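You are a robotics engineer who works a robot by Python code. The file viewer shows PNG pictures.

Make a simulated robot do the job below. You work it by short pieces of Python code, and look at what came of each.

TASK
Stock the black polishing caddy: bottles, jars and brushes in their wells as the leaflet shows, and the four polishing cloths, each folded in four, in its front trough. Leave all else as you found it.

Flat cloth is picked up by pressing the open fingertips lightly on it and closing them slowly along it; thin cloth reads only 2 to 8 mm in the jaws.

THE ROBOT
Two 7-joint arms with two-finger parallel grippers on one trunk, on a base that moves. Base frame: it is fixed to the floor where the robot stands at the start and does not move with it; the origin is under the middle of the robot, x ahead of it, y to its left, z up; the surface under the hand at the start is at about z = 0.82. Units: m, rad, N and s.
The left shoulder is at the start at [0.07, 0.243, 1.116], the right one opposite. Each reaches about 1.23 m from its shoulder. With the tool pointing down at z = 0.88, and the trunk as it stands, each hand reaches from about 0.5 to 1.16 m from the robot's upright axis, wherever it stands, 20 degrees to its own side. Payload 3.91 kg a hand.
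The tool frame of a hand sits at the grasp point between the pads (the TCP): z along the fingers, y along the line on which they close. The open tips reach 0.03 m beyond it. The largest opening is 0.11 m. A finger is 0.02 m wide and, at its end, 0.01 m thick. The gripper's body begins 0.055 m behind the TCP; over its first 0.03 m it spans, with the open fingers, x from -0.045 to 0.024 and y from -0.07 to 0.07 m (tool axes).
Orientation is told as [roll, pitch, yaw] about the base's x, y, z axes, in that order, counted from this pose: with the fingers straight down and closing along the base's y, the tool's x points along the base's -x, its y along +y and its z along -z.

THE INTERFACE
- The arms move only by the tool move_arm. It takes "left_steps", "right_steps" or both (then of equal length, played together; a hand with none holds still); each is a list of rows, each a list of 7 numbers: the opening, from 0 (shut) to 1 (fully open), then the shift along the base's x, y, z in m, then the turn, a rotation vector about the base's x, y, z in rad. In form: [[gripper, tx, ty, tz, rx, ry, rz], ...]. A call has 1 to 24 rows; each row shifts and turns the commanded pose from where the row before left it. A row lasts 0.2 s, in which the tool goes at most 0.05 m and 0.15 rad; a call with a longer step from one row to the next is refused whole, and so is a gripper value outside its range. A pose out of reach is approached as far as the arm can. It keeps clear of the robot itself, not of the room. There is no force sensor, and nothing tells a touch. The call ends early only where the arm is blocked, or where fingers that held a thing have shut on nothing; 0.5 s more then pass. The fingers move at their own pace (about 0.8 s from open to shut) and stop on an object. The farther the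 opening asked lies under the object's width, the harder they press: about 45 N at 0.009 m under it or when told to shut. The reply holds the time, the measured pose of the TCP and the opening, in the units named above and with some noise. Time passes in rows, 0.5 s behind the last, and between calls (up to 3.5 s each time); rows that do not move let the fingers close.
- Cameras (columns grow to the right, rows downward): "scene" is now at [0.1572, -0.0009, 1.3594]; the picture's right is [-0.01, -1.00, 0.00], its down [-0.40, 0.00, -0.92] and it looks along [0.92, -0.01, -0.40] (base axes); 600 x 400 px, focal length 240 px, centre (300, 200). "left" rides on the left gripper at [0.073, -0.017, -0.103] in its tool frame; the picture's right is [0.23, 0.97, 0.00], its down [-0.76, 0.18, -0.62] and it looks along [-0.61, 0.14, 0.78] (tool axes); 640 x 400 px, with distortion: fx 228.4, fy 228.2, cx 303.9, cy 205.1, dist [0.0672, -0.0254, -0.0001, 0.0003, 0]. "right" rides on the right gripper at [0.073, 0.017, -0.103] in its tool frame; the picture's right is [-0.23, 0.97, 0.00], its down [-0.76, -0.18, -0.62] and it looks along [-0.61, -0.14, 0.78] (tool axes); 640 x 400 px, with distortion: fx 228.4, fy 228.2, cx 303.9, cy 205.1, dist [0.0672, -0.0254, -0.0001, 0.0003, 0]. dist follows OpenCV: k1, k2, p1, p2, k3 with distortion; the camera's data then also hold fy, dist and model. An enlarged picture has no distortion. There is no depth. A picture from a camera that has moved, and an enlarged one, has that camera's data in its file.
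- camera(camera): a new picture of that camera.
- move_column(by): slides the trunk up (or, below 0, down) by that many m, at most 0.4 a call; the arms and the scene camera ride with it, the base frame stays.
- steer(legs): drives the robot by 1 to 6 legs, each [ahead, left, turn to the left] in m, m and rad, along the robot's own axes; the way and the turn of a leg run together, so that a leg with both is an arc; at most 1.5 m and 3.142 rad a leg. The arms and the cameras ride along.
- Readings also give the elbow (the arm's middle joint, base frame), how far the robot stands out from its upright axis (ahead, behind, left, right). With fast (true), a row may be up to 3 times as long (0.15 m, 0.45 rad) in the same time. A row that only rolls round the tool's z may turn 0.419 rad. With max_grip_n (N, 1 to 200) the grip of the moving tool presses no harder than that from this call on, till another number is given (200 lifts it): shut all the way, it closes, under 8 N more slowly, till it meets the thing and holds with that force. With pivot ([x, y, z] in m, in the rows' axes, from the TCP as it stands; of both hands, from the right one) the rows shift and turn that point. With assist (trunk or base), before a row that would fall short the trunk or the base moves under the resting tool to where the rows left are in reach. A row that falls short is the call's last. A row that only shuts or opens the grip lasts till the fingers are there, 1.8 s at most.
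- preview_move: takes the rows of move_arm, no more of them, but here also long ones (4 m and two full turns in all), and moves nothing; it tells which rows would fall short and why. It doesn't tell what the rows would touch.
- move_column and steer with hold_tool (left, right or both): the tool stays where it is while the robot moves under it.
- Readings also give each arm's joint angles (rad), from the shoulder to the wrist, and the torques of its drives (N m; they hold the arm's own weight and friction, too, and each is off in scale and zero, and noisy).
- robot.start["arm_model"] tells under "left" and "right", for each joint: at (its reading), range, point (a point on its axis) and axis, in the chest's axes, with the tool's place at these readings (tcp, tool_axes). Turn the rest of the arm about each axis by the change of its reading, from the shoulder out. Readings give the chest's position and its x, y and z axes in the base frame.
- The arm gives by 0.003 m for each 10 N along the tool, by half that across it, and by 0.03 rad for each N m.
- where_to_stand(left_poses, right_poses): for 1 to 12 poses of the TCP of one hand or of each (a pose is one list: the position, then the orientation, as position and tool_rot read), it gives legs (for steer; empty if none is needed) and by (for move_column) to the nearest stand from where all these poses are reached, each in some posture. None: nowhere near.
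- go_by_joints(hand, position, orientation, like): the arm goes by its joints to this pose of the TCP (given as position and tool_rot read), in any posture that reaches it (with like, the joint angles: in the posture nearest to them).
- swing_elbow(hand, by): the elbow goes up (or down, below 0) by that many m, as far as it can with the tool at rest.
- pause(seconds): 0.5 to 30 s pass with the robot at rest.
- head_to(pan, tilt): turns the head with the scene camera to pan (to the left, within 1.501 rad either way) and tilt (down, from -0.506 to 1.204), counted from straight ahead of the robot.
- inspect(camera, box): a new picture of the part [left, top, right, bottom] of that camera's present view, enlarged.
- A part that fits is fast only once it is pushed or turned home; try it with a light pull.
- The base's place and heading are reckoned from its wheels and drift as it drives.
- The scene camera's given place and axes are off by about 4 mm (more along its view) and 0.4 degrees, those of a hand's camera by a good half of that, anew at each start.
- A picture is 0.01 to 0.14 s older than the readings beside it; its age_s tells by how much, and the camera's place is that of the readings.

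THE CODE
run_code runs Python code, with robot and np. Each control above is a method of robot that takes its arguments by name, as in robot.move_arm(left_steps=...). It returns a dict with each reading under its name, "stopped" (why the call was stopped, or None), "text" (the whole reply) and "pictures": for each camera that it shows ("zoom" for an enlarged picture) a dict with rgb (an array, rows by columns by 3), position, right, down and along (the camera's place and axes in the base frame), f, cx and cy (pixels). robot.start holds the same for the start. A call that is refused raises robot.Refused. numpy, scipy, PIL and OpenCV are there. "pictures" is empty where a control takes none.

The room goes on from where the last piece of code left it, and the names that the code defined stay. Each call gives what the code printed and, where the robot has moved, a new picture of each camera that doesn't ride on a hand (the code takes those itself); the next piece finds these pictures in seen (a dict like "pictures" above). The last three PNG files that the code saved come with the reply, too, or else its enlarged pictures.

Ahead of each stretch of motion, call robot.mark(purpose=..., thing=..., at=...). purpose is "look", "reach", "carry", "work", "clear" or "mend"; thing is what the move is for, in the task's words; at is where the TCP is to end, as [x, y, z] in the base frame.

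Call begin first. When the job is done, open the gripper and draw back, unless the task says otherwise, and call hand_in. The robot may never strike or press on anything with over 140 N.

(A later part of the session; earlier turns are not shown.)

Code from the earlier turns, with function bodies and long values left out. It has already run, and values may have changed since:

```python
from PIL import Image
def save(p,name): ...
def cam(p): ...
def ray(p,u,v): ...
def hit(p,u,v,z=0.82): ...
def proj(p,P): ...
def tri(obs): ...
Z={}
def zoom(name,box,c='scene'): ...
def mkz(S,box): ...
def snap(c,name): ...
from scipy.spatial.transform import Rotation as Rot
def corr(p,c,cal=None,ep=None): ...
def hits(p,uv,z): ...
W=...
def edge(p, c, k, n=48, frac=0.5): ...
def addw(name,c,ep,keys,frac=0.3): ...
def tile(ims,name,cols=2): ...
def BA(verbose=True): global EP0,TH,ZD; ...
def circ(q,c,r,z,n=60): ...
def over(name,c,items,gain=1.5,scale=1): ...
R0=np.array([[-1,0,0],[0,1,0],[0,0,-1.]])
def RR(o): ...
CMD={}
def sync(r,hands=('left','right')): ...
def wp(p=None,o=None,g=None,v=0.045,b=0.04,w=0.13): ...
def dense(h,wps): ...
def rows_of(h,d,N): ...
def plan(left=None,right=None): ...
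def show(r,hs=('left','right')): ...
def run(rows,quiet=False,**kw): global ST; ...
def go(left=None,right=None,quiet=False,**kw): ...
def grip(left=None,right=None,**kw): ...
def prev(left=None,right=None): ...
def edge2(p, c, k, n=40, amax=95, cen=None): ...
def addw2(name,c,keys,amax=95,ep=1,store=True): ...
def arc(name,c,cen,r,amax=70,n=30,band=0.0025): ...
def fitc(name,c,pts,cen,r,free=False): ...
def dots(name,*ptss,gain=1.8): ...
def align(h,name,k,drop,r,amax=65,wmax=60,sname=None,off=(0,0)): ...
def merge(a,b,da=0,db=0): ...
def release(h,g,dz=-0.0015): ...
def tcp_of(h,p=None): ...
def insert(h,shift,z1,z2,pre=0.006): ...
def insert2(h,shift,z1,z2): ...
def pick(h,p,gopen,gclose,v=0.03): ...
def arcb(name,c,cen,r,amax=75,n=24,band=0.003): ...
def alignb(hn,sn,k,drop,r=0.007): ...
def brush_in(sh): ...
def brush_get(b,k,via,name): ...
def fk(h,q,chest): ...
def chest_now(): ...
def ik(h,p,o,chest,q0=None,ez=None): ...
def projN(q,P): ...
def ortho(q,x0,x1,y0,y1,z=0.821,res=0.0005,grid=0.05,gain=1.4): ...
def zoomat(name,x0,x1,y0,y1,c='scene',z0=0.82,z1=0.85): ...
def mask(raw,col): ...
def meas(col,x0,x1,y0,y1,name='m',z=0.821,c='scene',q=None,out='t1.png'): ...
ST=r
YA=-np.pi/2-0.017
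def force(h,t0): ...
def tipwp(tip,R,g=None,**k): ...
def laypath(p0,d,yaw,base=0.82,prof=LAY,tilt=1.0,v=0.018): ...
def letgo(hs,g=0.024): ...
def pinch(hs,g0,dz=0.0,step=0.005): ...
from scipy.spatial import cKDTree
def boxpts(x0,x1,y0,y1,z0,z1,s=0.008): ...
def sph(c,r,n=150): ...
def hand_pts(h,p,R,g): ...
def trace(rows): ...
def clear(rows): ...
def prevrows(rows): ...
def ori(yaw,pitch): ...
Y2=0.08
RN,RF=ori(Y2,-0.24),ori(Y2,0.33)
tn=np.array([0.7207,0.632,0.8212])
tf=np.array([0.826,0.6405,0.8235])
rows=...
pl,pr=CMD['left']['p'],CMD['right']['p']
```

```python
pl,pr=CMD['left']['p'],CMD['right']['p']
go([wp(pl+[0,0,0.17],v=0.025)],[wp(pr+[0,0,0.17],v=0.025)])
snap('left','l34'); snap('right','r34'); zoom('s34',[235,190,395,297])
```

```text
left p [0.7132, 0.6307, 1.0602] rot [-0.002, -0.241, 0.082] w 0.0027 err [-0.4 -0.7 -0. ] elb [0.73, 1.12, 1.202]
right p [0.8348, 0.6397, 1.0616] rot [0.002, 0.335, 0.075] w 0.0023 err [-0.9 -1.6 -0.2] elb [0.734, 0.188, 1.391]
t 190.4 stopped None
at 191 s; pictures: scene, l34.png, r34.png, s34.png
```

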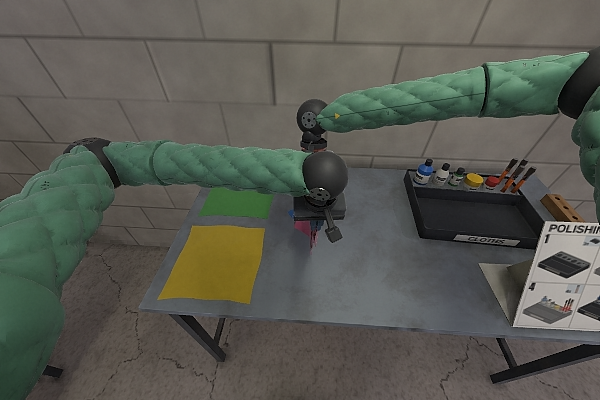

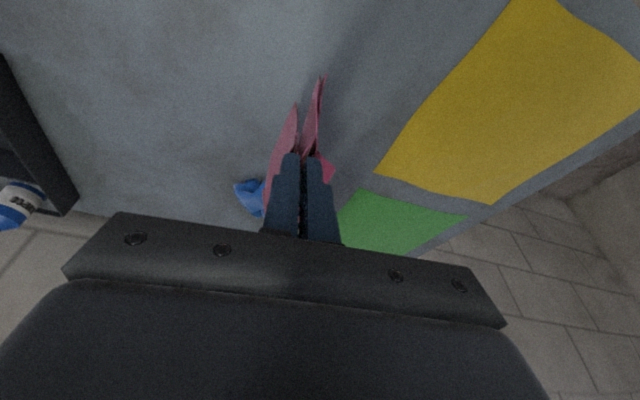

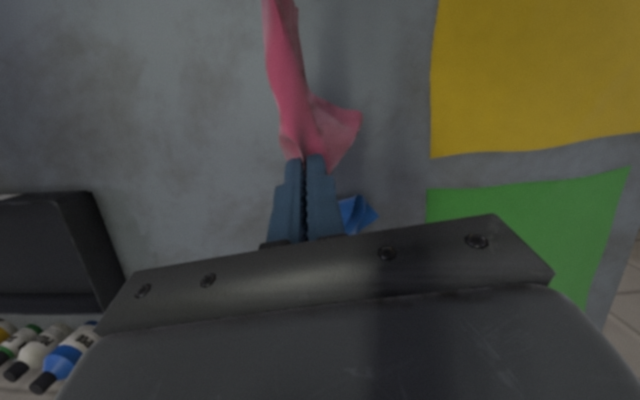

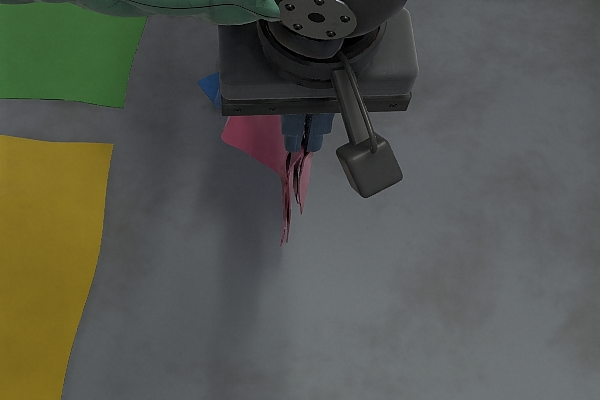

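```python
robot.mark(purpose='carry',thing='pink cloth',at=[0.915,0.44,1.06])
def steer(legs):
    global ST
    old={h:CMD[h]['p']-np.array(ST[h+'_position']) for h in CMD}
    r=robot.steer(legs=legs); ST=r; sync(r)
    print(r['stopped'],r['robot x, y, heading'],r['stands out']); show(r)
steer([[0.08,-0.2,0.0]])
q=zoomat('cadz',0.7,1.2,-0.35,0.3,z1=1.08); Image.fromarray(ortho(q,0.8,1.2,-0.22,0.3,z=0.878,res=0.0007,gain=2.2)[0]).save('t1.png')
```

```text
None [0.2525, 0.4551, -0.008] [0.78, 0.27, 0.55, 0.55]
left p [0.7914, 0.429, 1.0595] rot [0.005, -0.239, 0.079] w 0.0027 err [0. 0. 0.] elb [0.808, 0.919, 1.203]
right p [0.9126, 0.4377, 1.0607] rot [0.004, 0.335, 0.075] w 0.0023 err [0. 0. 0.] elb [0.81, -0.012, 1.39]
t 193.7 stopped None
at 195 s; pictures: scene, cadz.png, t1.png
```

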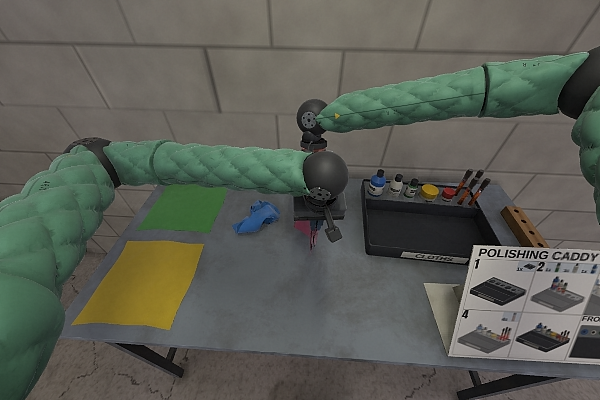

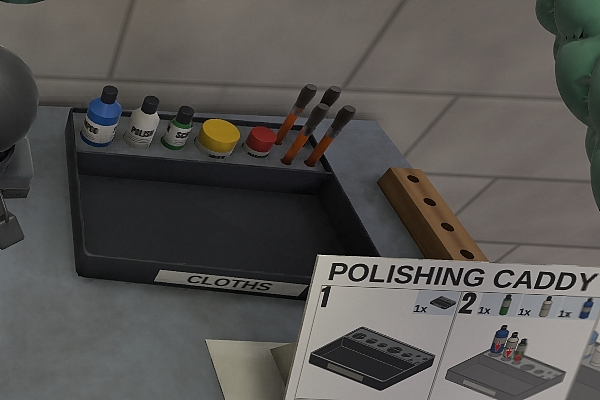

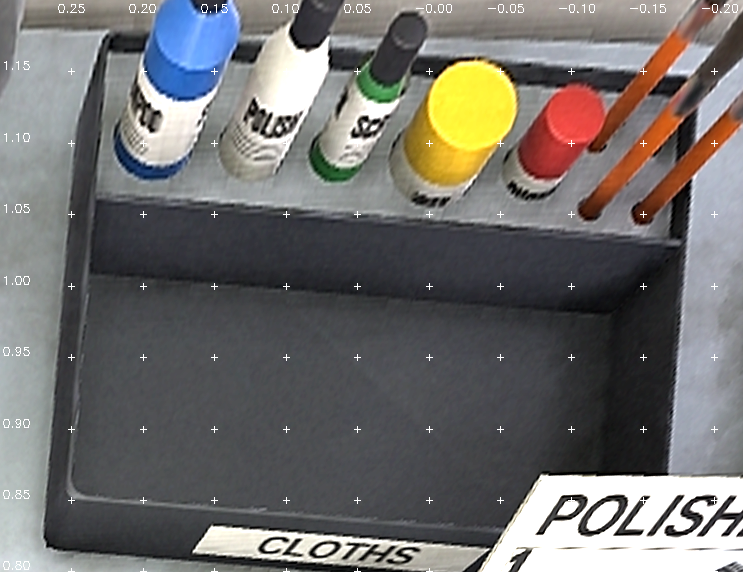

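```python
CY=-0.07; CC=np.array([0.945,0.041])
def cadp(a,b): return CC+a*np.array([np.cos(CY),np.sin(CY)])+b*np.array([-np.sin(CY),np.cos(CY)])
def cyl(c,r,z0,z1):
    return np.array([[c[0]+r*np.cos(a),c[1]+r*np.sin(a),z] for a in np.linspace(0,6.28,20) for z in np.arange(z1,z0,-0.008)])
def mkenv(off=(0,0.005)):
    E={}
    w=[boxpts(-.107,-.103,-.207,.207,.83,.879,.005),boxpts(.103,.107,-.207,.207,.83,.874,.005),boxpts(-.107,.21,.203,.207,.83,.879,.005),boxpts(-.107,.21,-.207,-.203,.83,.879,.005)]
    w=np.vstack(w); xy=CC+w[:,:2]@np.array([[np.cos(CY),np.sin(CY)],[-np.sin(CY),np.cos(CY)]]); E['walls']=np.c_[xy,w[:,2]]
    o=np.array(off); c=lambda k:np.array(W[k][:2])+o
    E['items']=np.vstack([cyl(c('w1'),.027,.87,.94),cyl(c('w1'),.013,.93,.975),cyl(c('w2'),.023,.87,.93),cyl(c('w2'),.013,.92,.958),cyl(c('w3'),.018,.87,.91),cyl(c('w3'),.013,.9,.94),cyl(c('w4'),.03,.87,.905),cyl(c('w5'),.02,.87,.905)]+[cyl(c(k),.012,.87,.99) for k in ('hFL','hFR','hNL','hNR')])
    E['leaf']=np.vstack([np.array([[0.585+s*0.14,y,0.82+s*0.262] for s in np.linspace(0,1,30) for y in np.linspace(-.34,.105,50)]),boxpts(.6,.76,-.3,.1,.82,.83,.01)])
    return {k:cKDTree(v) for k,v in E.items()}
ENV=mkenv()
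def envcheck(rows,every=1):
    out={k:[] for k in ENV}
    for st in trace(rows)[::every]:
        P=np.vstack([hand_pts(h,*st[h]) for h in rows])
        for k in ENV: out[k].append(ENV[k].query(P)[0].min())
    for k in ENV: print(k,'min',round(min(out[k]),3),'at row',int(np.argmin(out[k]))*every,'last',round(out[k][-1],3))
def tip(h): return CMD[h]['p']+0.03*(CMD[h]['R'].as_matrix()@R0[:,2])
def pairplan(wps,spread=0.0):
    # wps: (mid-tip position, rotation relative to now, speed, blend)
    m=(tip('left')+tip('right'))/2; u=tip('left')-tip('right'); u/=np.linalg.norm(u)
    CMD['pair']=dict(p=m,R=Rot.identity(),g=0.0)
    rows=plan_one('pair',[wp(p,R,v=v,b=b,w=0.11) for p,R,v,b in wps]); del CMD['pair']
    out={h:[] for h in ('left','right')}; p=m.copy(); R=Rot.identity(); last={h:CMD[h]['p'].copy() for h in out}
    for i,x in enumerate(rows):
        p=p+x[1:4]; R=Rot.from_rotvec(x[4:7])*R; s=spread*min(1,(i+1)/5)/2
        for h in out:
            n=p+R.apply(CMD[h]['p']-m+u*s*(1 if h=='left' else -1)); out[h].append([CMD[h]['g']]+list(map(float,n-last[h]))+x[4:7]); last[h]=n
    return out
def plan_one(h,wps):
    d=dense(h,wps); N=int(np.ceil(d[-1][0]-1e-6)); N=max(N+(1 if N>=3 else 0),1); return rows_of(h,d,N)
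def pairyaw():
    u=tip('left')-tip('right'); return np.arctan2(u[1],u[0])
def P3(xy,z): return np.array([xy[0],xy[1],z])
def hoverwps(b):
    dpsi=(np.pi/2+CY-pairyaw()+np.pi)%(2*np.pi)-np.pi; Rz=RR([0,0,dpsi])
    return [(P3(cadp(0.02,b+0.12),1.04),RR([0,0,dpsi*0.8]),0.035,0.08),(P3(cadp(0.068,b),1.03),Rz,0.03,0.02)],Rz
def laywps(b,Rz,base=0.825,a0=0.072,tilt=0.2):
    ax=np.array([np.sin(CY),-np.cos(CY),0])
    prof=[(0,0.135,0),(0.02,0.108,0.0),(0.078,0.064,0.4),(0.116,0.026,0.85),(0.128,0.012,1.0)]
    return [(P3(cadp(a0-s,b),base+H),Rot.from_rotvec(ax*th*tilt)*Rz,0.018,0.02) for s,H,th in prof]
hw,Rz=hoverwps(-0.085)
rows=pairplan(hw+laywps(-0.085,Rz),spread=0.004); clear(rows); envcheck(rows); prevrows(rows)
st=trace(rows)[-1]
for h in st:
    q,e,pts=ik(h,st[h][0],st[h][1],chest_now()); print(h,st[h][0],np.round(q,2),e,pts[3],pts[5],'forearm-leaflet',ENV['leaf'].query(np.linspace(pts[3],pts[5],30))[0].min())
```

```text
n 32 hand gap [0.035 0.036 0.037 0.037 0.038 0.038 0.038 0.038 0.038 0.038 0.038 0.038 0.038 0.038 0.038 0.038 0.038 0.038 0.038 0.038 0.038 0.038 0.038 0.038 0.038 0.038
 0.038 0.038 0.038 0.038 0.038 0.038] lowest 0.8314
walls min 0.02 at row 31 last 0.02
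items min 0.013 at row 23 last 0.12
leaf min 0.068 at row 31 last 0.068
every row is in reach
left [0.8817 0.0218 0.8645] [ 1.28 -0.18 -1.78  1.37  1.1  -1.12  0.03] 8.033945864984932e-06 [0.831  0.5568 1.1574] [0.8469 0.0693 1.0452] forearm-leaflet 0.1237073321128953
right [ 0.8728 -0.1034  0.8658] [ 1.56  1.42 -2.1   1.85 -1.46  0.73 -1.26] 3.3901542134577023e-06 [ 0.4306 -0.3232  1.2935] [ 0.8325 -0.1632  1.0416] forearm-leaflet 0.023002777957577096
at 196 s; pictures: scene
```

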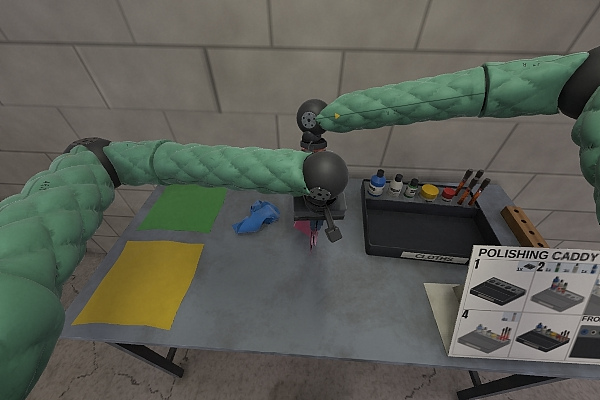

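```python
for tilt in (0.2,0.1):
  rows=pairplan(hw+laywps(-0.085,Rz,tilt=tilt),spread=0.004); st=trace(rows)[-1]
  for dz in (0,0.08):
    ch=chest_now(); ch=(ch[0]+[0,0,dz],ch[1])
    for ez in (1.35,1.42,1.48,1.53):
        q,e,pts=ik('right',st['right'][0],st['right'][1],ch,q0=[1.9,1.1,-2.4,1.85,-1.2,0.6,-1.3],ez=ez+dz); print(tilt,dz,ez,np.round(q,2),round(e,4),pts[3],'gap',round(ENV['leaf'].query(np.linspace(pts[3],pts[5],30))[0].min(),3))
print(ST['right_joint angles'])
```

```text
0.2 0 1.35 [ 1.91  1.37 -2.52  1.85 -1.38  0.64 -1.28] 0.0 [ 0.4532 -0.3184  1.3289] gap 0.033
0.2 0 1.42 [ 1.91  1.37 -2.52  1.85 -1.38  0.64 -1.28] 0.0001 [ 0.4533 -0.3184  1.3289] gap 0.033
0.2 0 1.48 [ 1.91  1.37 -2.52  1.85 -1.38  0.64 -1.28] 0.0001 [ 0.4534 -0.3184  1.329 ] gap 0.033
0.2 0 1.53 [ 1.91  1.36 -2.52  1.85 -1.38  0.64 -1.28] 0.0002 [ 0.4535 -0.3184  1.329 ] gap 0.033
0.2 0.08 1.35 [ 1.74  1.26 -2.52  1.76 -1.3   0.47 -1.35] 0.0 [ 0.5064 -0.3027  1.3948] gap 0.052
0.2 0.08 1.42 [ 1.74  1.26 -2.52  1.76 -1.3   0.47 -1.35] 0.0001 [ 0.5065 -0.3027  1.3949] gap 0.052
0.2 0.08 1.48 [ 1.74  1.26 -2.52  1.76 -1.3   0.47 -1.35] 0.0001 [ 0.5065 -0.3027  1.3949] gap 0.052
0.2 0.08 1.53 [ 1.74  1.26 -2.52  1.76 -1.3   0.47 -1.35] 0.0002 [ 0.5065 -0.3027  1.3949] gap 0.052
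0.1 0 1.35 [ 1.91  1.32 -2.52  1.81 -1.29  0.73 -1.3 ] 0.0 [ 0.4737 -0.3128  1.3358] gap 0.049
0.1 0 1.42 [ 1.91  1.32 -2.52  1.81 -1.29  0.73 -1.3 ] 0.0001 [ 0.4738 -0.3127  1.3358] gap 0.049
0.1 0 1.48 [ 1.91  1.32 -2.52  1.81 -1.29  0.73 -1.3 ] 0.0001 [ 0.4739 -0.3127  1.3358] gap 0.049
0.1 0 1.53 [ 1.91  1.32 -2.52  1.81 -1.29  0.73 -1.3 ] 0.0002 [ 0.474  -0.3127  1.3359] gap 0.049
0.1 0.08 1.35 [ 1.74  1.23 -2.52  1.72 -1.2   0.57 -1.38] 0.0 [ 0.524  -0.2961  1.3983] gap 0.068
0.1 0.08 1.42 [ 1.74  1.23 -2.52  1.72 -1.2   0.57 -1.38] 0.0001 [ 0.524  -0.2961  1.3983] gap 0.068
0.1 0.08 1.48 [ 1.74  1.23 -2.52  1.72 -1.2   0.57 -1.38] 0.0001 [ 0.5241 -0.2961  1.3984] gap 0.069
0.1 0.08 1.53 [ 1.74  1.23 -2.52  1.72 -1.2   0.57 -1.38] 0.0002 [ 0.5241 -0.2961  1.3984] gap 0.069
[1.749, 0.476, -1.915, 1.854, -1.173, 1.389, -1.963]
at 196 s; pictures: none, as the robot has not moved
```

```python
robot.mark(purpose='carry',thing='pink cloth: raise trunk and elbow to clear the leaflet',at=[0.913,0.438,1.06])
r=robot.move_column(by=0.15,hold_tool='both'); ST=r; show(r); print(r['right_joint angles'],r['left_joint angles'])
r=robot.swing_elbow(hand='right',by=0.06); ST=r; show(r); print(r['right_joint angles'],r['chest position'])
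```

```text
left p [0.791, 0.4314, 1.0596] rot [0.003, -0.239, 0.08] w 0.0029 err [-0.4  2.4  0.1] elb [0.7801, 0.925, 1.273]
right p [0.9115, 0.4397, 1.0606] rot [0.002, 0.335, 0.075] w 0.0023 err [-1.1  2.  -0.1] elb [0.825, 0.0089, 1.456]
t 198.4 stopped None
[1.59, 0.431, -2.009, 1.778, -1.319, 1.258, -1.986] [1.182, 0.517, -1.66, 2.218, 0.888, -1.616, 1.808]
left p [0.7909, 0.4321, 1.0598] rot [0.003, -0.239, 0.08] w 0.0029 err [-0.5  3.1  0.3] elb [0.779, 0.925, 1.274]
right p [0.9117, 0.4407, 1.061] rot [0.002, 0.335, 0.075] w 0.0023 err [-0.9  3.   0.3] elb [0.834, 0.039, 1.513]
t 199.6 stopped None
[1.702, 0.368, -2.166, 1.775, -1.208, 1.131, -2.03] [0.2691, 0.4544, 1.4649]
at 200 s; pictures: scene
```

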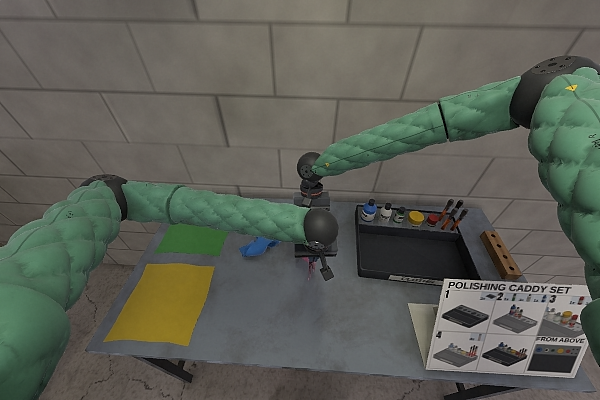

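```python
sync(ST)
hw,Rz=hoverwps(-0.082)
full=pairplan(hw+laywps(-0.082,Rz,tilt=0.12),spread=0.004); envcheck(full); prevrows(full)
rows=pairplan(hw,spread=0.004)
robot.mark(purpose='carry',thing='pink cloth',at=[1.0,-0.1,1.06])
run(rows)
print(ST['right_joint angles'],ST['left_joint angles'])
rows=pairplan(laywps(-0.082,Rot.identity(),tilt=0.12)); st=trace(rows)[-1]
q,e,pts=ik('right',st['right'][0],st['right'][1],chest_now()); print(np.round(q,2),pts[3],'gap',ENV['leaf'].query(np.linspace(pts[3],pts[5],30))[0].min())
snap('left','l35'); snap('right','r35'); zoom('s35',[345,170,510,280])
```

```text
walls min 0.024 at row 31 last 0.024
items min 0.012 at row 23 last 0.113
leaf min 0.081 at row 31 last 0.081
every row is in reach
left p [1.0119, 0.0129, 1.0579] rot [0.0, -0.239, -1.63] w 0.0027 err [ 0.7 -2.6 -0.2] elb [0.824, 0.528, 1.326]
right p [1.0031, -0.1117, 1.0591] rot [-0.002, 0.335, -1.632] w 0.0023 err [ 0.5 -2.4 -0.3] elb [0.555, -0.279, 1.476]
t 204.3 stopped None
[1.71, 1.173, -2.173, 1.555, -1.143, 0.988, -1.356] [1.304, -0.234, -1.625, 1.009, 1.426, -1.208, -0.375]
[ 1.45  1.21 -2.27  1.65 -1.28  0.52 -1.37] [ 0.5338 -0.2967  1.4083] gap 0.06971294553121506
at 205 s; pictures: scene, l35.png, r35.png, s35.png
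```

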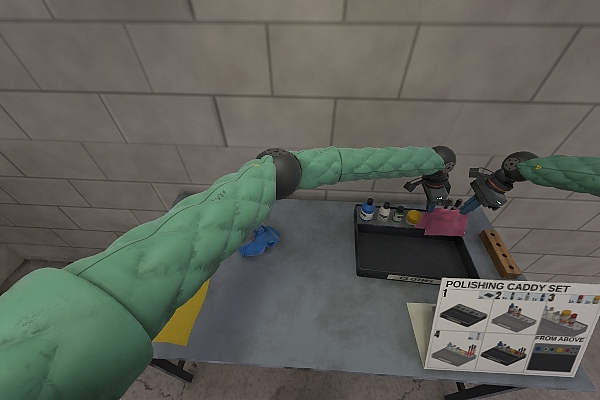

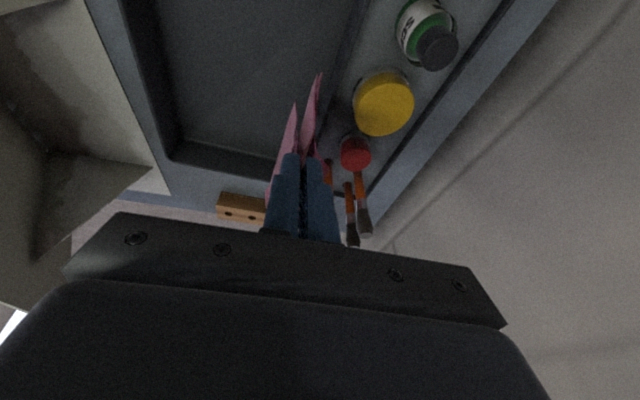

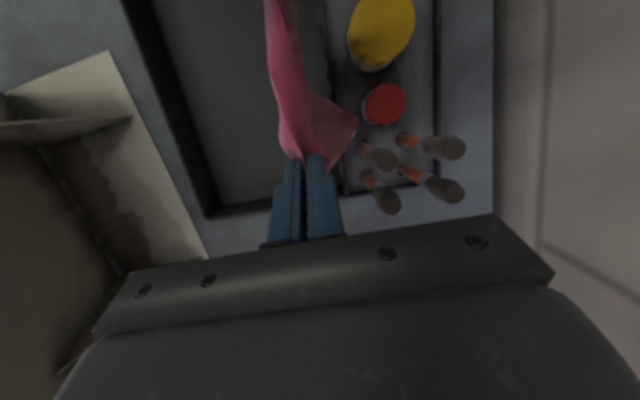

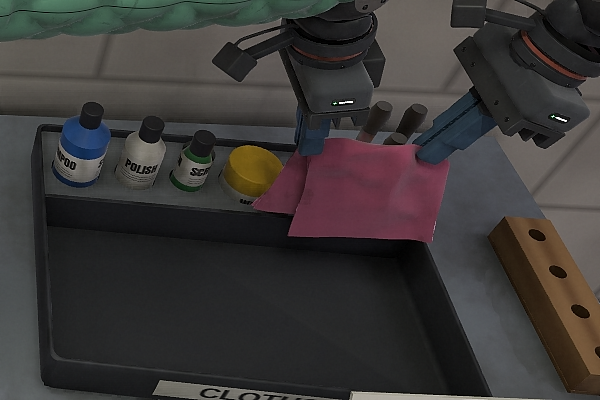

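```python
qs,ql,qr=corr(Z['s35'],'scene'),corr(Z['l35'],'left'),corr(Z['r35'],'right')
print('far free',tri([(qs,252,207),(ql,320,73)])); print('near free',tri([(qs,288,236),(ql,295,102)])); print('splay',tri([(qr,358,122),(ql,332,160)]))
print('tips',tip('left'),tip('right'))
zoom('r35a',[224,60,404,175],'right'); zoom('l35a',[224,60,404,215],'left'); zoom('s35b',[400,185,500,252])
```

```text
far free (array([1.0192, 0.0225, 0.9202]), [array([-0.2,  0. ]), array([-0.1,  0.2])])
near free (array([ 1.0006, -0.0199,  0.8956]), [array([ 0.8, -0.1]), array([ 0.2, -0.8])])
splay (array([ 1.0598, -0.088 ,  0.9001]), [array([ 0.7, -0.3]), array([-0.5, -0.1])])
tips [1.0109 0.0084 1.029 ] [ 1.0033 -0.0995  1.031 ]
at 205 s; pictures: r35a.png, l35a.png, s35b.png
```

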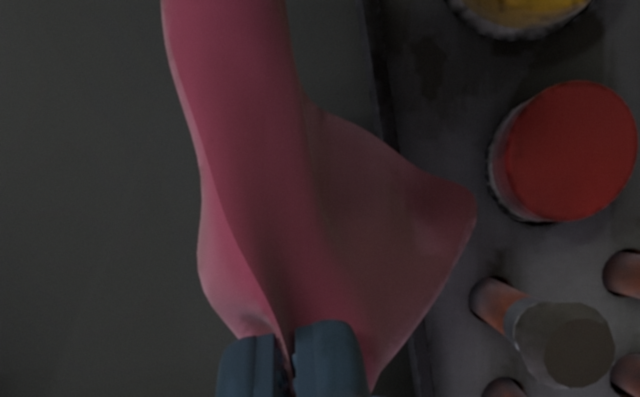

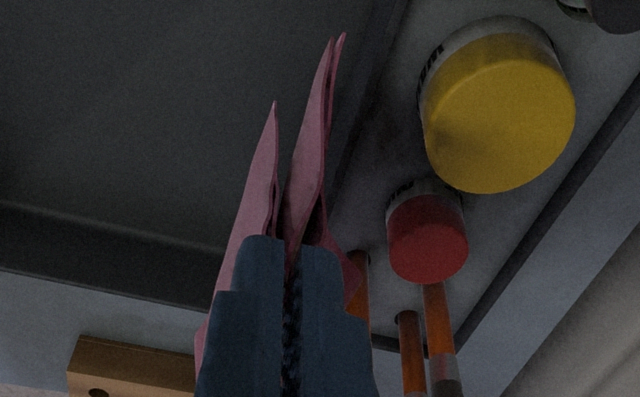

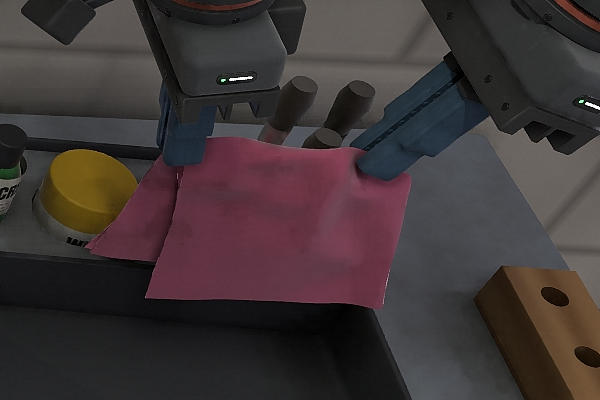

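```python
def armgap(h='right'):
    pts=fk(h,ST[h+'_joint angles'],chest_now())[2]; w=np.array(ST[h+'_position'])-0.19*(RR(ST[h+'_tool_rot']).as_matrix()@R0[:,2])
    return ENV['leaf'].query(np.linspace(ST[h+'_elbow'],w,40))[0].min()
lw=laywps(-0.062,RR([0,0,0.08]),a0=0.068,tilt=0.10)
rows=pairplan(lw); envcheck(rows); prevrows(rows); n=len(rows['left'])
k=n-4
robot.mark(purpose='carry',thing='pink cloth',at=[0.88,-0.085,0.865])
run({h:v[:k] for h,v in rows.items()})
st=trace({h:v[k:] for h,v in rows.items()})[-1]
q,e,pts=ik('right',st['right'][0],st['right'][1],chest_now()); g=ENV['leaf'].query(np.linspace(pts[3],pts[5]+[0.006,0,0],30))[0].min(); print('gap now',armgap(),'end',g)
if g>0.064: run({h:v[k:] for h,v in rows.items()}); print(armgap())
snap('left','l36'); snap('right','r36'); zoom('s36',[345,190,510,300])
```

```text
walls min 0.016 at row 14 last 0.016
items min 0.012 at row 6 last 0.109
leaf min 0.085 at row 14 last 0.085
every row is in reach
left p [0.9213, 0.0392, 0.9108] rot [0.051, -0.241, -1.566] w 0.0027 err [-0.5 -2.4  1. ] elb [0.807, 0.561, 1.25]
right p [0.9234, -0.0856, 0.9121] rot [0.051, 0.333, -1.536] w 0.0023 err [ 0.2 -2.1  0.5] elb [0.545, -0.282, 1.419]
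t 208.1 stopped None
gap now 0.13345503703475756 end 0.07976125495758431
left p [0.8769, 0.0432, 0.866] rot [0.105, -0.248, -1.574] w 0.0027 err [-0.4 -1.5  1.5] elb [0.797, 0.564, 1.228]
right p [0.8784, -0.0826, 0.8672] rot [0.106, 0.325, -1.52] w 0.0023 err [-0.1 -2.2  0.5] elb [0.522, -0.29, 1.399]
t 209.3 stopped None
0.07380034447217888
at 209 s; pictures: scene, l36.png, r36.png, s36.png
```

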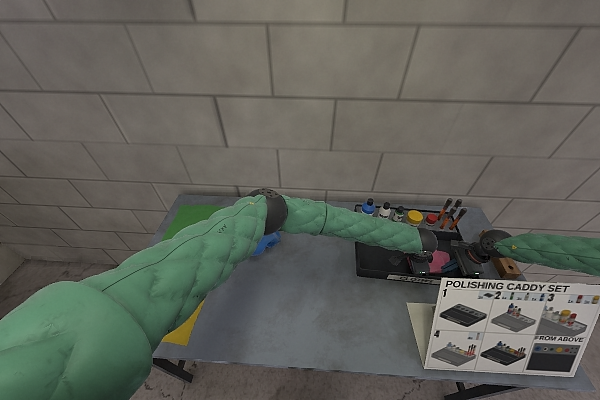

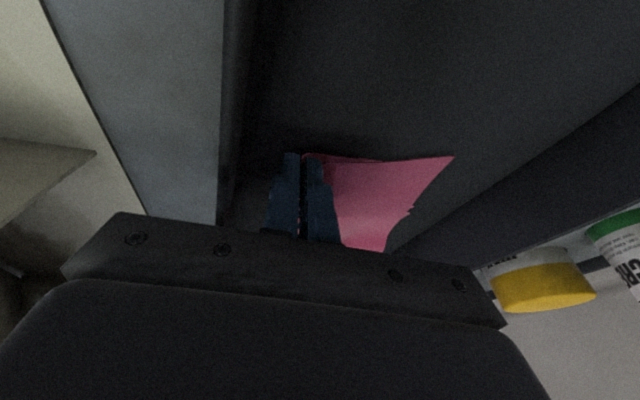

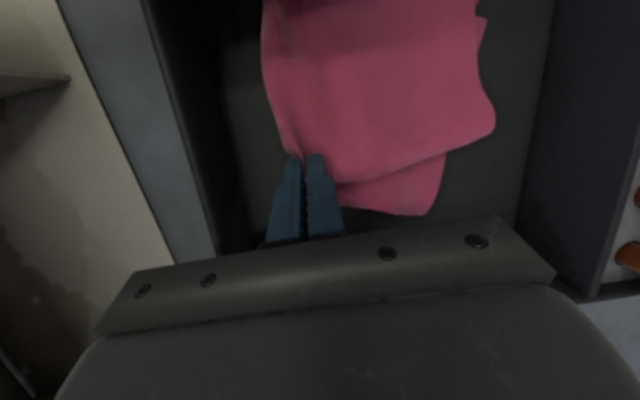

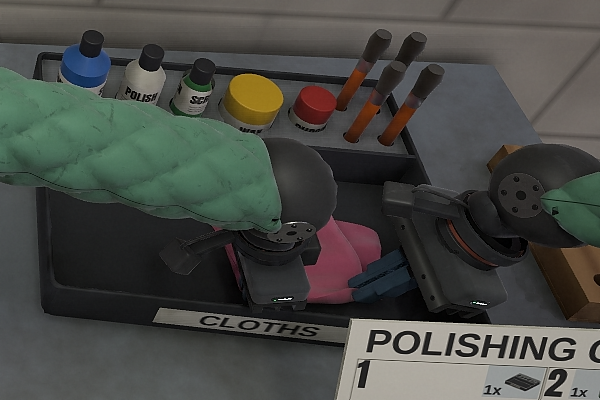

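```python
robot.mark(purpose='clear',thing='pink cloth',at=[0.94,-0.08,0.97])
letgo(('left','right'),0.018)
pl,pr=CMD['left']['p'],CMD['right']['p']
rows=merge(plan(left=[wp(pl+[-0.003,0.005,0.05],v=0.018,b=0.02),wp([0.89,0.12,1.02],b=0.06),wp([0.78,0.62,1.05],[0,0,YA],0.05)]),
           plan(right=[wp(pr+[-0.003,-0.005,0.05],v=0.018,b=0.02),wp([0.93,-0.085,0.98],[0,0.15,-1.56],0.03,v=0.025)]))
assert clear(rows)>0.02; envcheck(rows); run(rows); print(armgap())
snap('right','r37')
def trough(col,z=0.83,name='tr'):
    q=zoomat(name,0.83,1.07,-0.17,0.25,z1=0.88)
    return meas(col,0.82,1.07,-0.17,0.25,q=q,z=z,out='t1.png')
trough('pink')
Image.fromarray(ortho(corr(Z['r37'],'right'),0.82,1.07,-0.17,0.12,z=0.83)[0]).save('t2.png')
```

```text
n 18 hand gap [0.039 0.043 0.047 0.055 0.068 0.094 0.132 0.174 0.216 0.259 0.301 0.343 0.386 0.428 0.471 0.513 0.556 0.577] lowest 0.8438
walls min 0.007 at row 0 last 0.098
items min 0.067 at row 6 last 0.067
leaf min 0.073 at row 3 last 0.135
left p [0.7792, 0.6194, 1.0507] rot [-0.003, -0.002, -1.587] w 0.0485 err [-0.8 -0.6  0.7] elb [0.695, 1.089, 1.41]
right p [0.9306, -0.0869, 0.9809] rot [0.0, 0.147, -1.564] w 0.0281 err [ 0.6 -1.9  0.9] elb [0.536, -0.287, 1.443]
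t 215.3 stopped None
0.18875387760387907
pink corners NR FR FL NL [[0.8735, -0.0985], [0.9645, -0.125], [0.9845, 0.0595], [0.8715, 0.0305]] centroid [ 0.9325 -0.0327] area 0.0198 rect [138. 183.] 8.3
at 215 s; pictures: scene, tr.png, t1.png, t2.png
```

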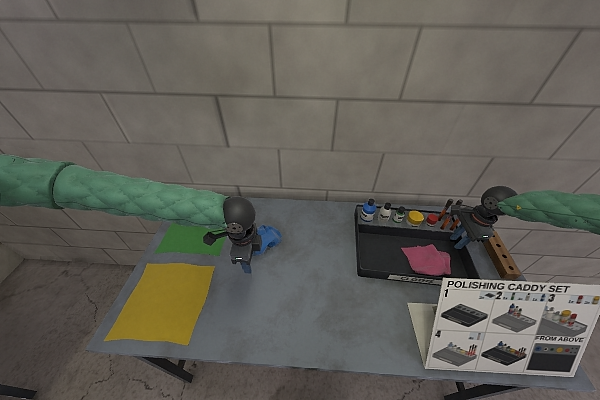

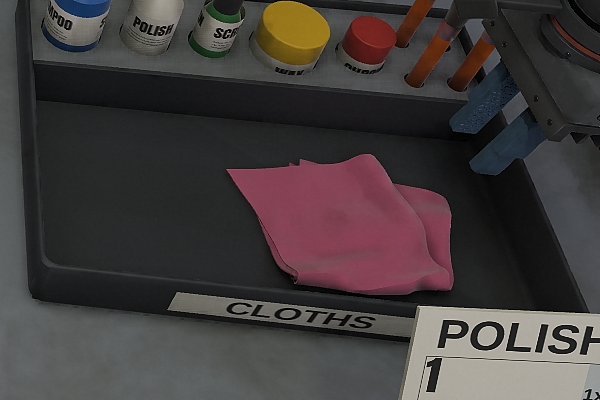

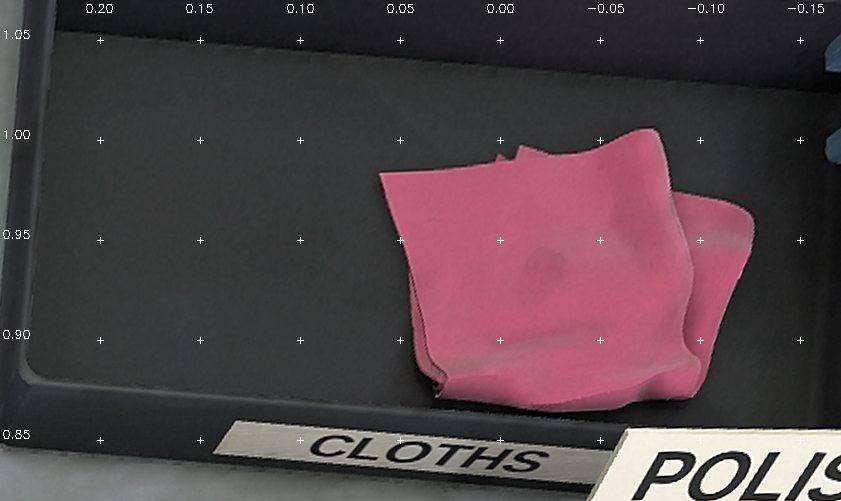

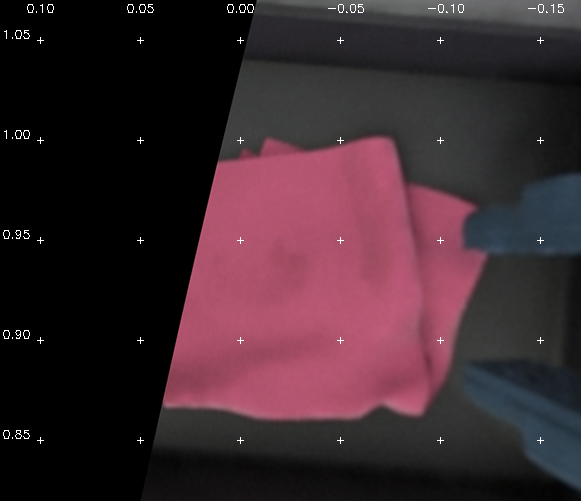

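```python
robot.mark(purpose='mend',thing='pink cloth: square the top half',at=[0.95,-0.075,0.86])
Rm=ori(-np.pi/2+0.14,0.2); t=np.array([0.948,-0.0675,0.8295])
rows=plan(right=[tipwp(t+[0,0,0.025],Rm,0.042,v=0.025,b=0),tipwp(t,Rm,v=0.007)]); envcheck(rows)
T0=np.array(ST['right_joint torques']); run(rows); print(force('right',T0),armgap())
snap('right','r38'); zoom('s38',[385,215,485,282])
```

```text
walls min 0.037 at row 8 last 0.037
items min 0.028 at row 7 last 0.028
leaf min 0.137 at row 0 last 0.147
right p [0.9491, -0.0751, 0.8602] rot [-0.004, 0.197, -1.435] w 0.0403 err [ 0.3 -1.7  1.3] elb [0.598, -0.249, 1.385]
t 218.1 stopped None
[ 11.2337   6.0723 -13.9136] 0.13250115259767362
at 218 s; pictures: scene, r38.png, s38.png
```

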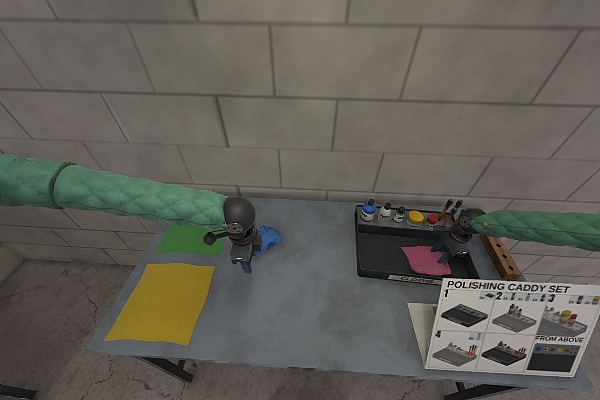

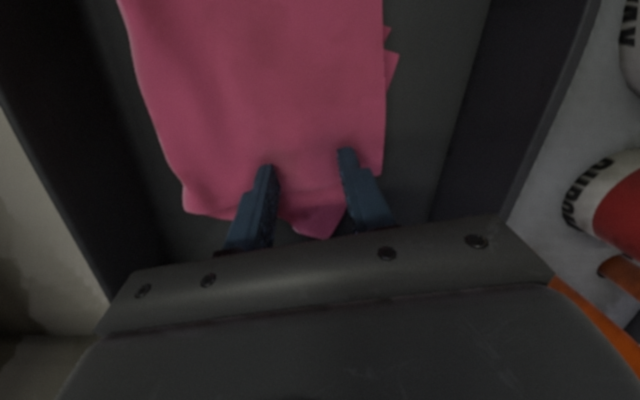

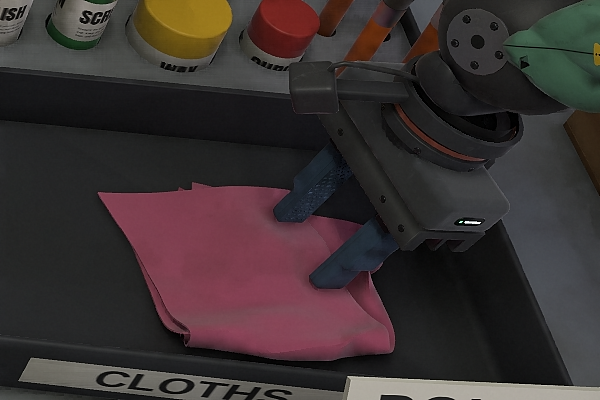

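```python
zoom('r38a',[200,120,420,257],'right')
im=ortho(corr(Z['r38a'],'right'),0.86,1.02,-0.14,-0.02,z=0.832,res=0.0003,grid=0.02,gain=2)[0]; im2=ortho(corr(Z['s38'],'scene'),0.86,1.02,-0.14,-0.02,z=0.832,res=0.0003,grid=0.02,gain=2)[0]
Image.fromarray(np.hstack([im,im2])).save('t1.png'); print(tip('right'))
```

```text
[ 0.948  -0.0675  0.8295]
at 218 s; pictures: r38a.png, t1.png
```

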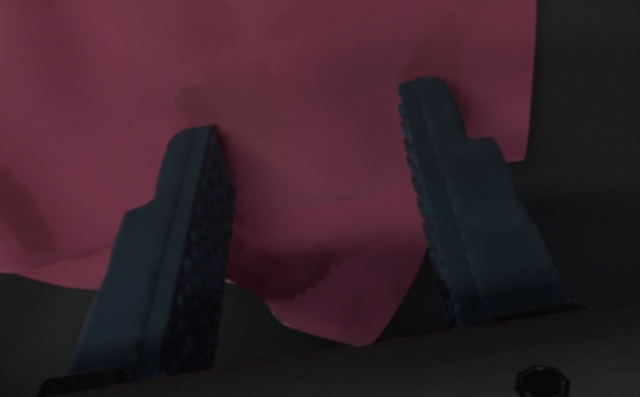

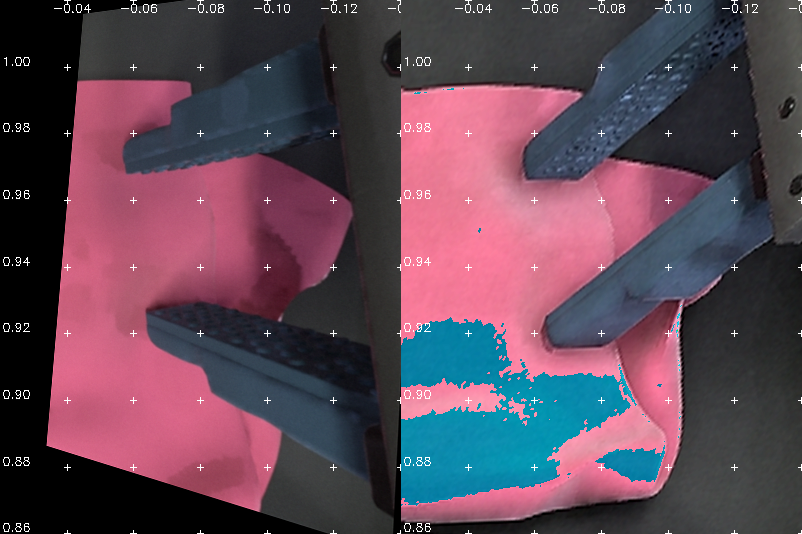

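```python
pinch(('right',),0.042,dz=-0.0015,step=0.006)
def swing(h,c,ang,z,n=4,v=0.008):
    t0=tip(h); R_=CMD[h]['R']; c=np.array([c[0],c[1],0]); out=[tipwp([t0[0],t0[1],z],R_,v=v,b=0.004)]
    for s in np.linspace(0,1,n+1)[1:]:
        Q=RR([0,0,ang*s]); p=c+Q.apply(t0-c); out.append(tipwp([p[0],p[1],z],Q*R_,v=v,b=0.01,w=0.06))
    return out
assert ST['right_grip_width']>0.0012
rows=plan(right=swing('right',(0.868,0.0),-0.38,0.842)); envcheck(rows); run(rows); print(armgap())
snap('right','r39'); zoom('s39',[385,215,485,282])
```

```text
right p [0.9491, -0.0756, 0.8603] rot [0.002, 0.199, -1.429] w 0.0023 err [ 0.3 -2.2  2.9] elb [0.597, -0.25, 1.385]
t 224.4 stopped None
walls min 0.04 at row 0 last 0.042
items min 0.028 at row 0 last 0.067
leaf min 0.121 at row 8 last 0.121
right p [0.9158, -0.1001, 0.8718] rot [-0.002, 0.202, -1.812] w 0.0023 err [-0.  -2.   0.4] elb [0.555, -0.275, 1.4011]
t 226.5 stopped None
0.10996740737811335
at 227 s; pictures: scene, r39.png, s39.png
```

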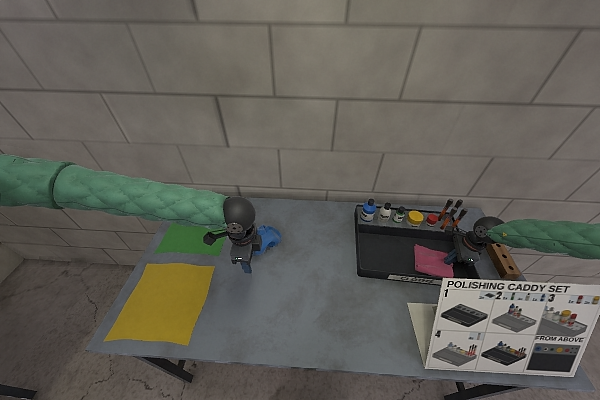

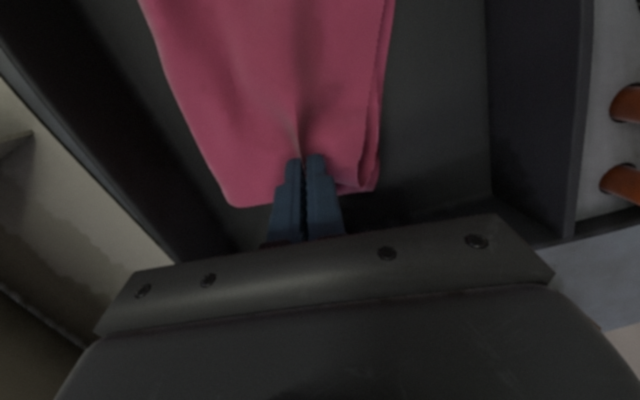

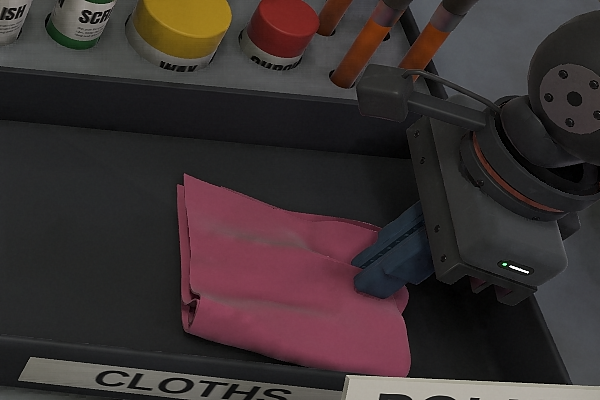

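```python
t=tip('right'); R_=CMD['right']['R']
go(right=[tipwp([t[0],t[1],0.8298],R_,v=0.006)])
run({'right':[[0.015/0.11,0,0,0,0,0,0],[0.03/0.11,0,0,0,0,0,0]]},quiet=True)
robot.mark(purpose='clear',thing='pink cloth',at=[0.92,-0.06,1.03])
go(right=[tipwp([t[0]+0.003,t[1]-0.004,0.88],R_,v=0.018,b=0.02),wp([0.93,-0.06,1.03],[0,0.1,-1.6],0.04)])
snap('right','r40'); trough('pink')
Image.fromarray(ortho(corr(Z['r40'],'right'),0.82,1.07,-0.17,0.12,z=0.83)[0]).save('t2.png')
```

```text
right p [0.9156, -0.1002, 0.8604] rot [-0.004, 0.201, -1.81] w 0.0023 err [-0.2 -2.1  1.2] elb [0.56, -0.2719, 1.395]
t 227.7 stopped None
right p [0.9305, -0.0625, 1.0307] rot [0.004, 0.099, -1.595] w 0.041 err [ 0.5 -2.5  0.7] elb [0.53, -0.291, 1.459]
t 230.7 stopped None
pink corners NR FR FL NL [[0.858, -0.1065], [0.972, -0.1275], [1.0, 0.0085], [0.8785, 0.031]] centroid [ 0.9233 -0.0505] area 0.0175 rect [152. 132.] 78.2
at 231 s; pictures: scene, tr.png, t1.png, t2.png
```

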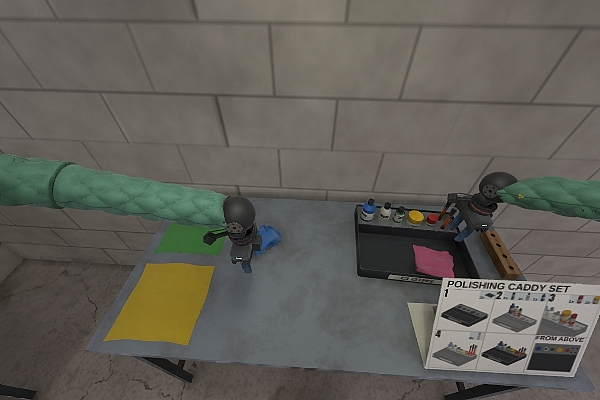

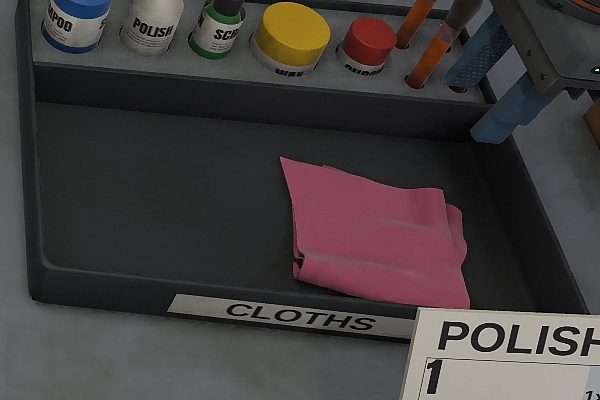

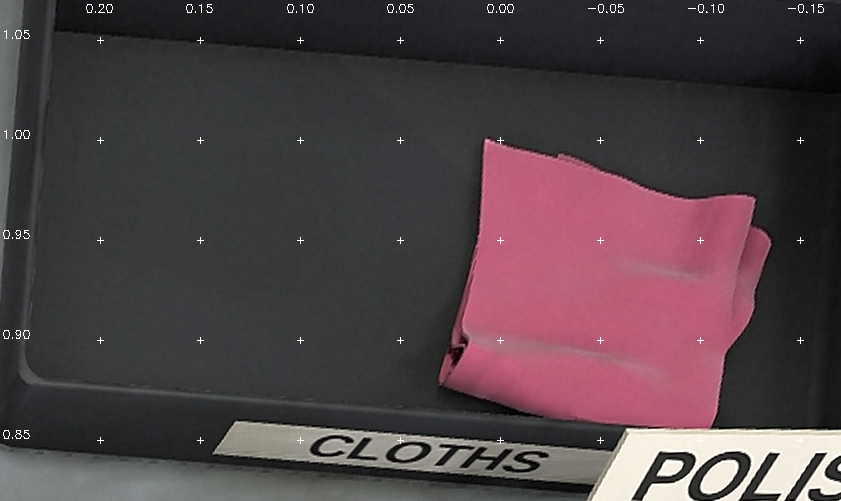

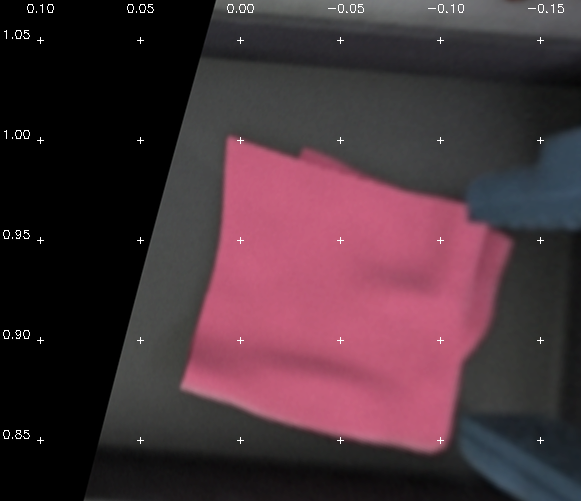

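```python
YL,_=meas('yel',0.57,0.91,0.78,1.12,out='t2.png')
def foldline(C,off=0.0025,half=0.095):
    c=C.mean(0); ux=(C[1]+C[2]-C[0]-C[3]); ux/=np.linalg.norm(ux); uy=np.array([-ux[1],ux[0]]); c=c+off*ux
    return c+half*uy,c-half*uy,np.arctan2(ux[1],ux[0])-np.pi/2
pL,pR,YA=foldline(YL); print(pL,pR,YA)
L=[wp(P3(pL,0.96),[0,0,YA],0.045,b=0.06),wp(P3(pL,0.862),v=0.03)]
Rr=[wp([0.85,0.3,1.06],b=0.1),wp(P3(pR,0.96),[0,0,YA],0.045,b=0.06),wp(P3(pR,0.862),v=0.03)]
rows=merge(plan(left=L),plan(right=Rr)); clear(rows); envcheck(rows); prevrows(rows); print(ST['left_joint angles'],ST['right_joint angles'])
```

```text
yel corners NR FR FL NL [[0.599, 0.809], [0.8715, 0.806], [0.873, 1.076], [0.599, 1.079]] centroid [0.7397 0.9389] area 0.0732 rect [278. 283.] 89.4
[0.7392 1.0375] [0.7371 0.8475] -1.581774842700551
n 25 hand gap [0.547 0.544 0.541 0.539 0.537 0.536 0.535 0.534 0.532 0.529 0.506 0.467 0.425 0.383 0.337 0.292 0.246 0.201 0.156 0.11  0.065 0.038 0.038 0.03  0.03 ] lowest 0.832
walls min 0.133 at row 2 last 0.551
items min 0.118 at row 0 last 0.668
leaf min 0.092 at row 4 last 0.693
every row is in reach
[1.459, 0.887, -1.965, 2.288, 1.183, -1.262, -0.099] [1.637, 1.227, -2.117, 1.801, -1.58, 1.031, -1.009]
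at 231 s; pictures: scene, m.png, t2.png
```

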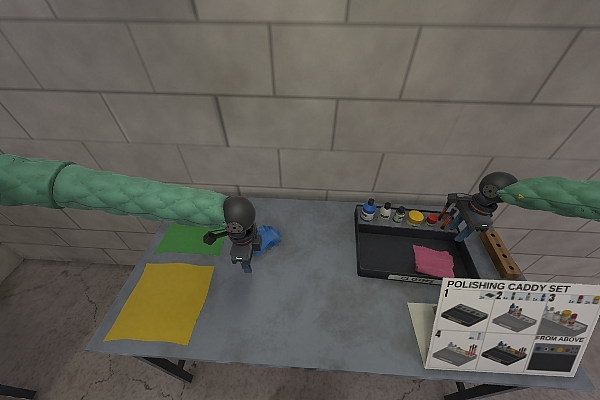

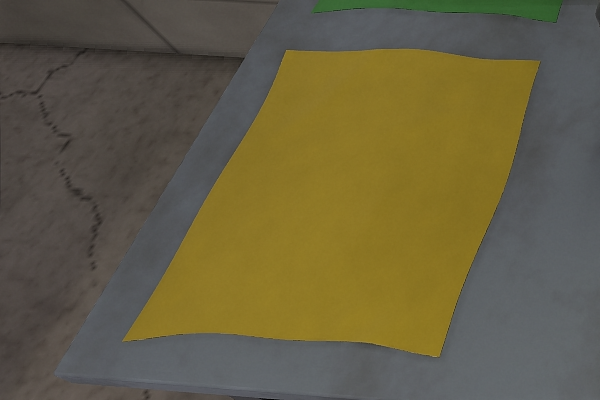

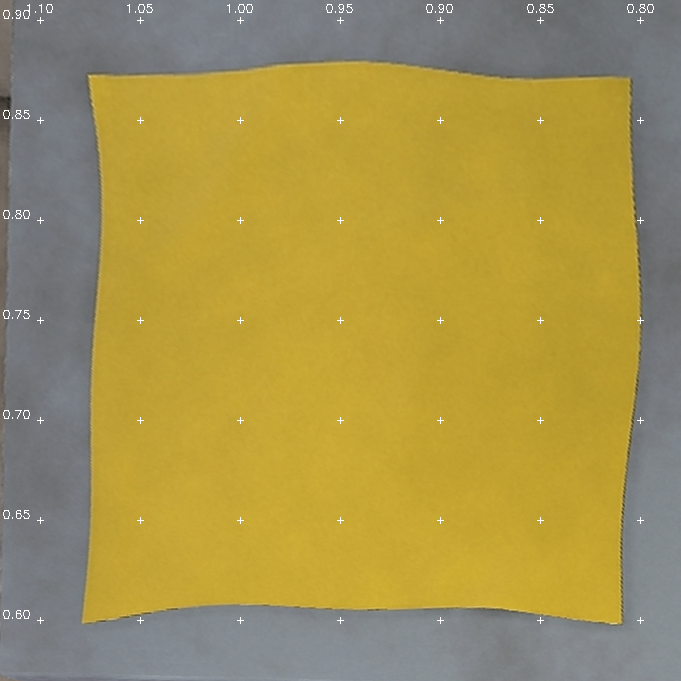

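```python
robot.mark(purpose='reach',thing='yellow cloth',at=[0.737,0.8475,0.848])
run(rows)
eL=np.array(ST['left_position'])-CMD['left']['p']; eR=np.array(ST['right_position'])-CMD['right']['p']
for h,e in (('left',eL),('right',eR)): CMD[h]['p']=CMD[h]['p']+e*0.8
go([wp(P3(pL,0.8475),v=0.005)],[wp(P3(pR,0.8475),v=0.005)])
robot.mark(purpose='work',thing='yellow cloth: first fold',at=[0.737,0.8475,0.848])
pinch(('left','right'),0.045,step=0.006)
snap('left','l41'); snap('right','r41')
def look2(x0,x1,y0,y1,ln,rn,z=0.821):
    q=zoomat('m',x0,x1,y0,y1)
    ims=[ortho(qq,x0,x1,y0,y1,z=z,res=0.0007)[0] for qq in (corr(Z[ln],'left'),q,corr(Z[rn],'right'))]
    Image.fromarray(np.hstack(ims)).save('t1.png')
look2(0.57,0.91,0.78,1.12,'l41','r41')
```

```text
left p [0.7394, 1.0361, 0.8632] rot [0.0, -0.004, -1.581] w 0.0454 err [ 0.2 -1.4  1.2] elb [0.434, 1.224, 1.414]
right p [0.7377, 0.8463, 0.8621] rot [-0.003, -0.002, -1.583] w 0.0441 err [ 0.6 -1.2  0.1] elb [0.7921, 0.383, 1.256]
t 238.1 stopped None
left p [0.7395, 1.0369, 0.8514] rot [0.002, -0.002, -1.581] w 0.0454 err [ 0.3 -0.6  3.9] elb [0.442, 1.222, 1.409]
right p [0.7376, 0.8462, 0.8515] rot [0.0, -0.002, -1.583] w 0.0441 err [ 0.5 -1.3  4. ] elb [0.788, 0.386, 1.25]
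t 239.3 stopped None
left p [0.7397, 1.0368, 0.8514] rot [0.004, -0.002, -1.585] w 0.0021 err [ 0.5 -0.7  4. ] elb [0.442, 1.222, 1.409]
right p [0.7373, 0.8467, 0.8515] rot [0.002, -0.004, -1.579] w 0.0021 err [ 0.2 -0.8  4.1] elb [0.787, 0.387, 1.25]
t 242.1 stopped None
at 242 s; pictures: scene, r41.png, m.png, t1.png
```

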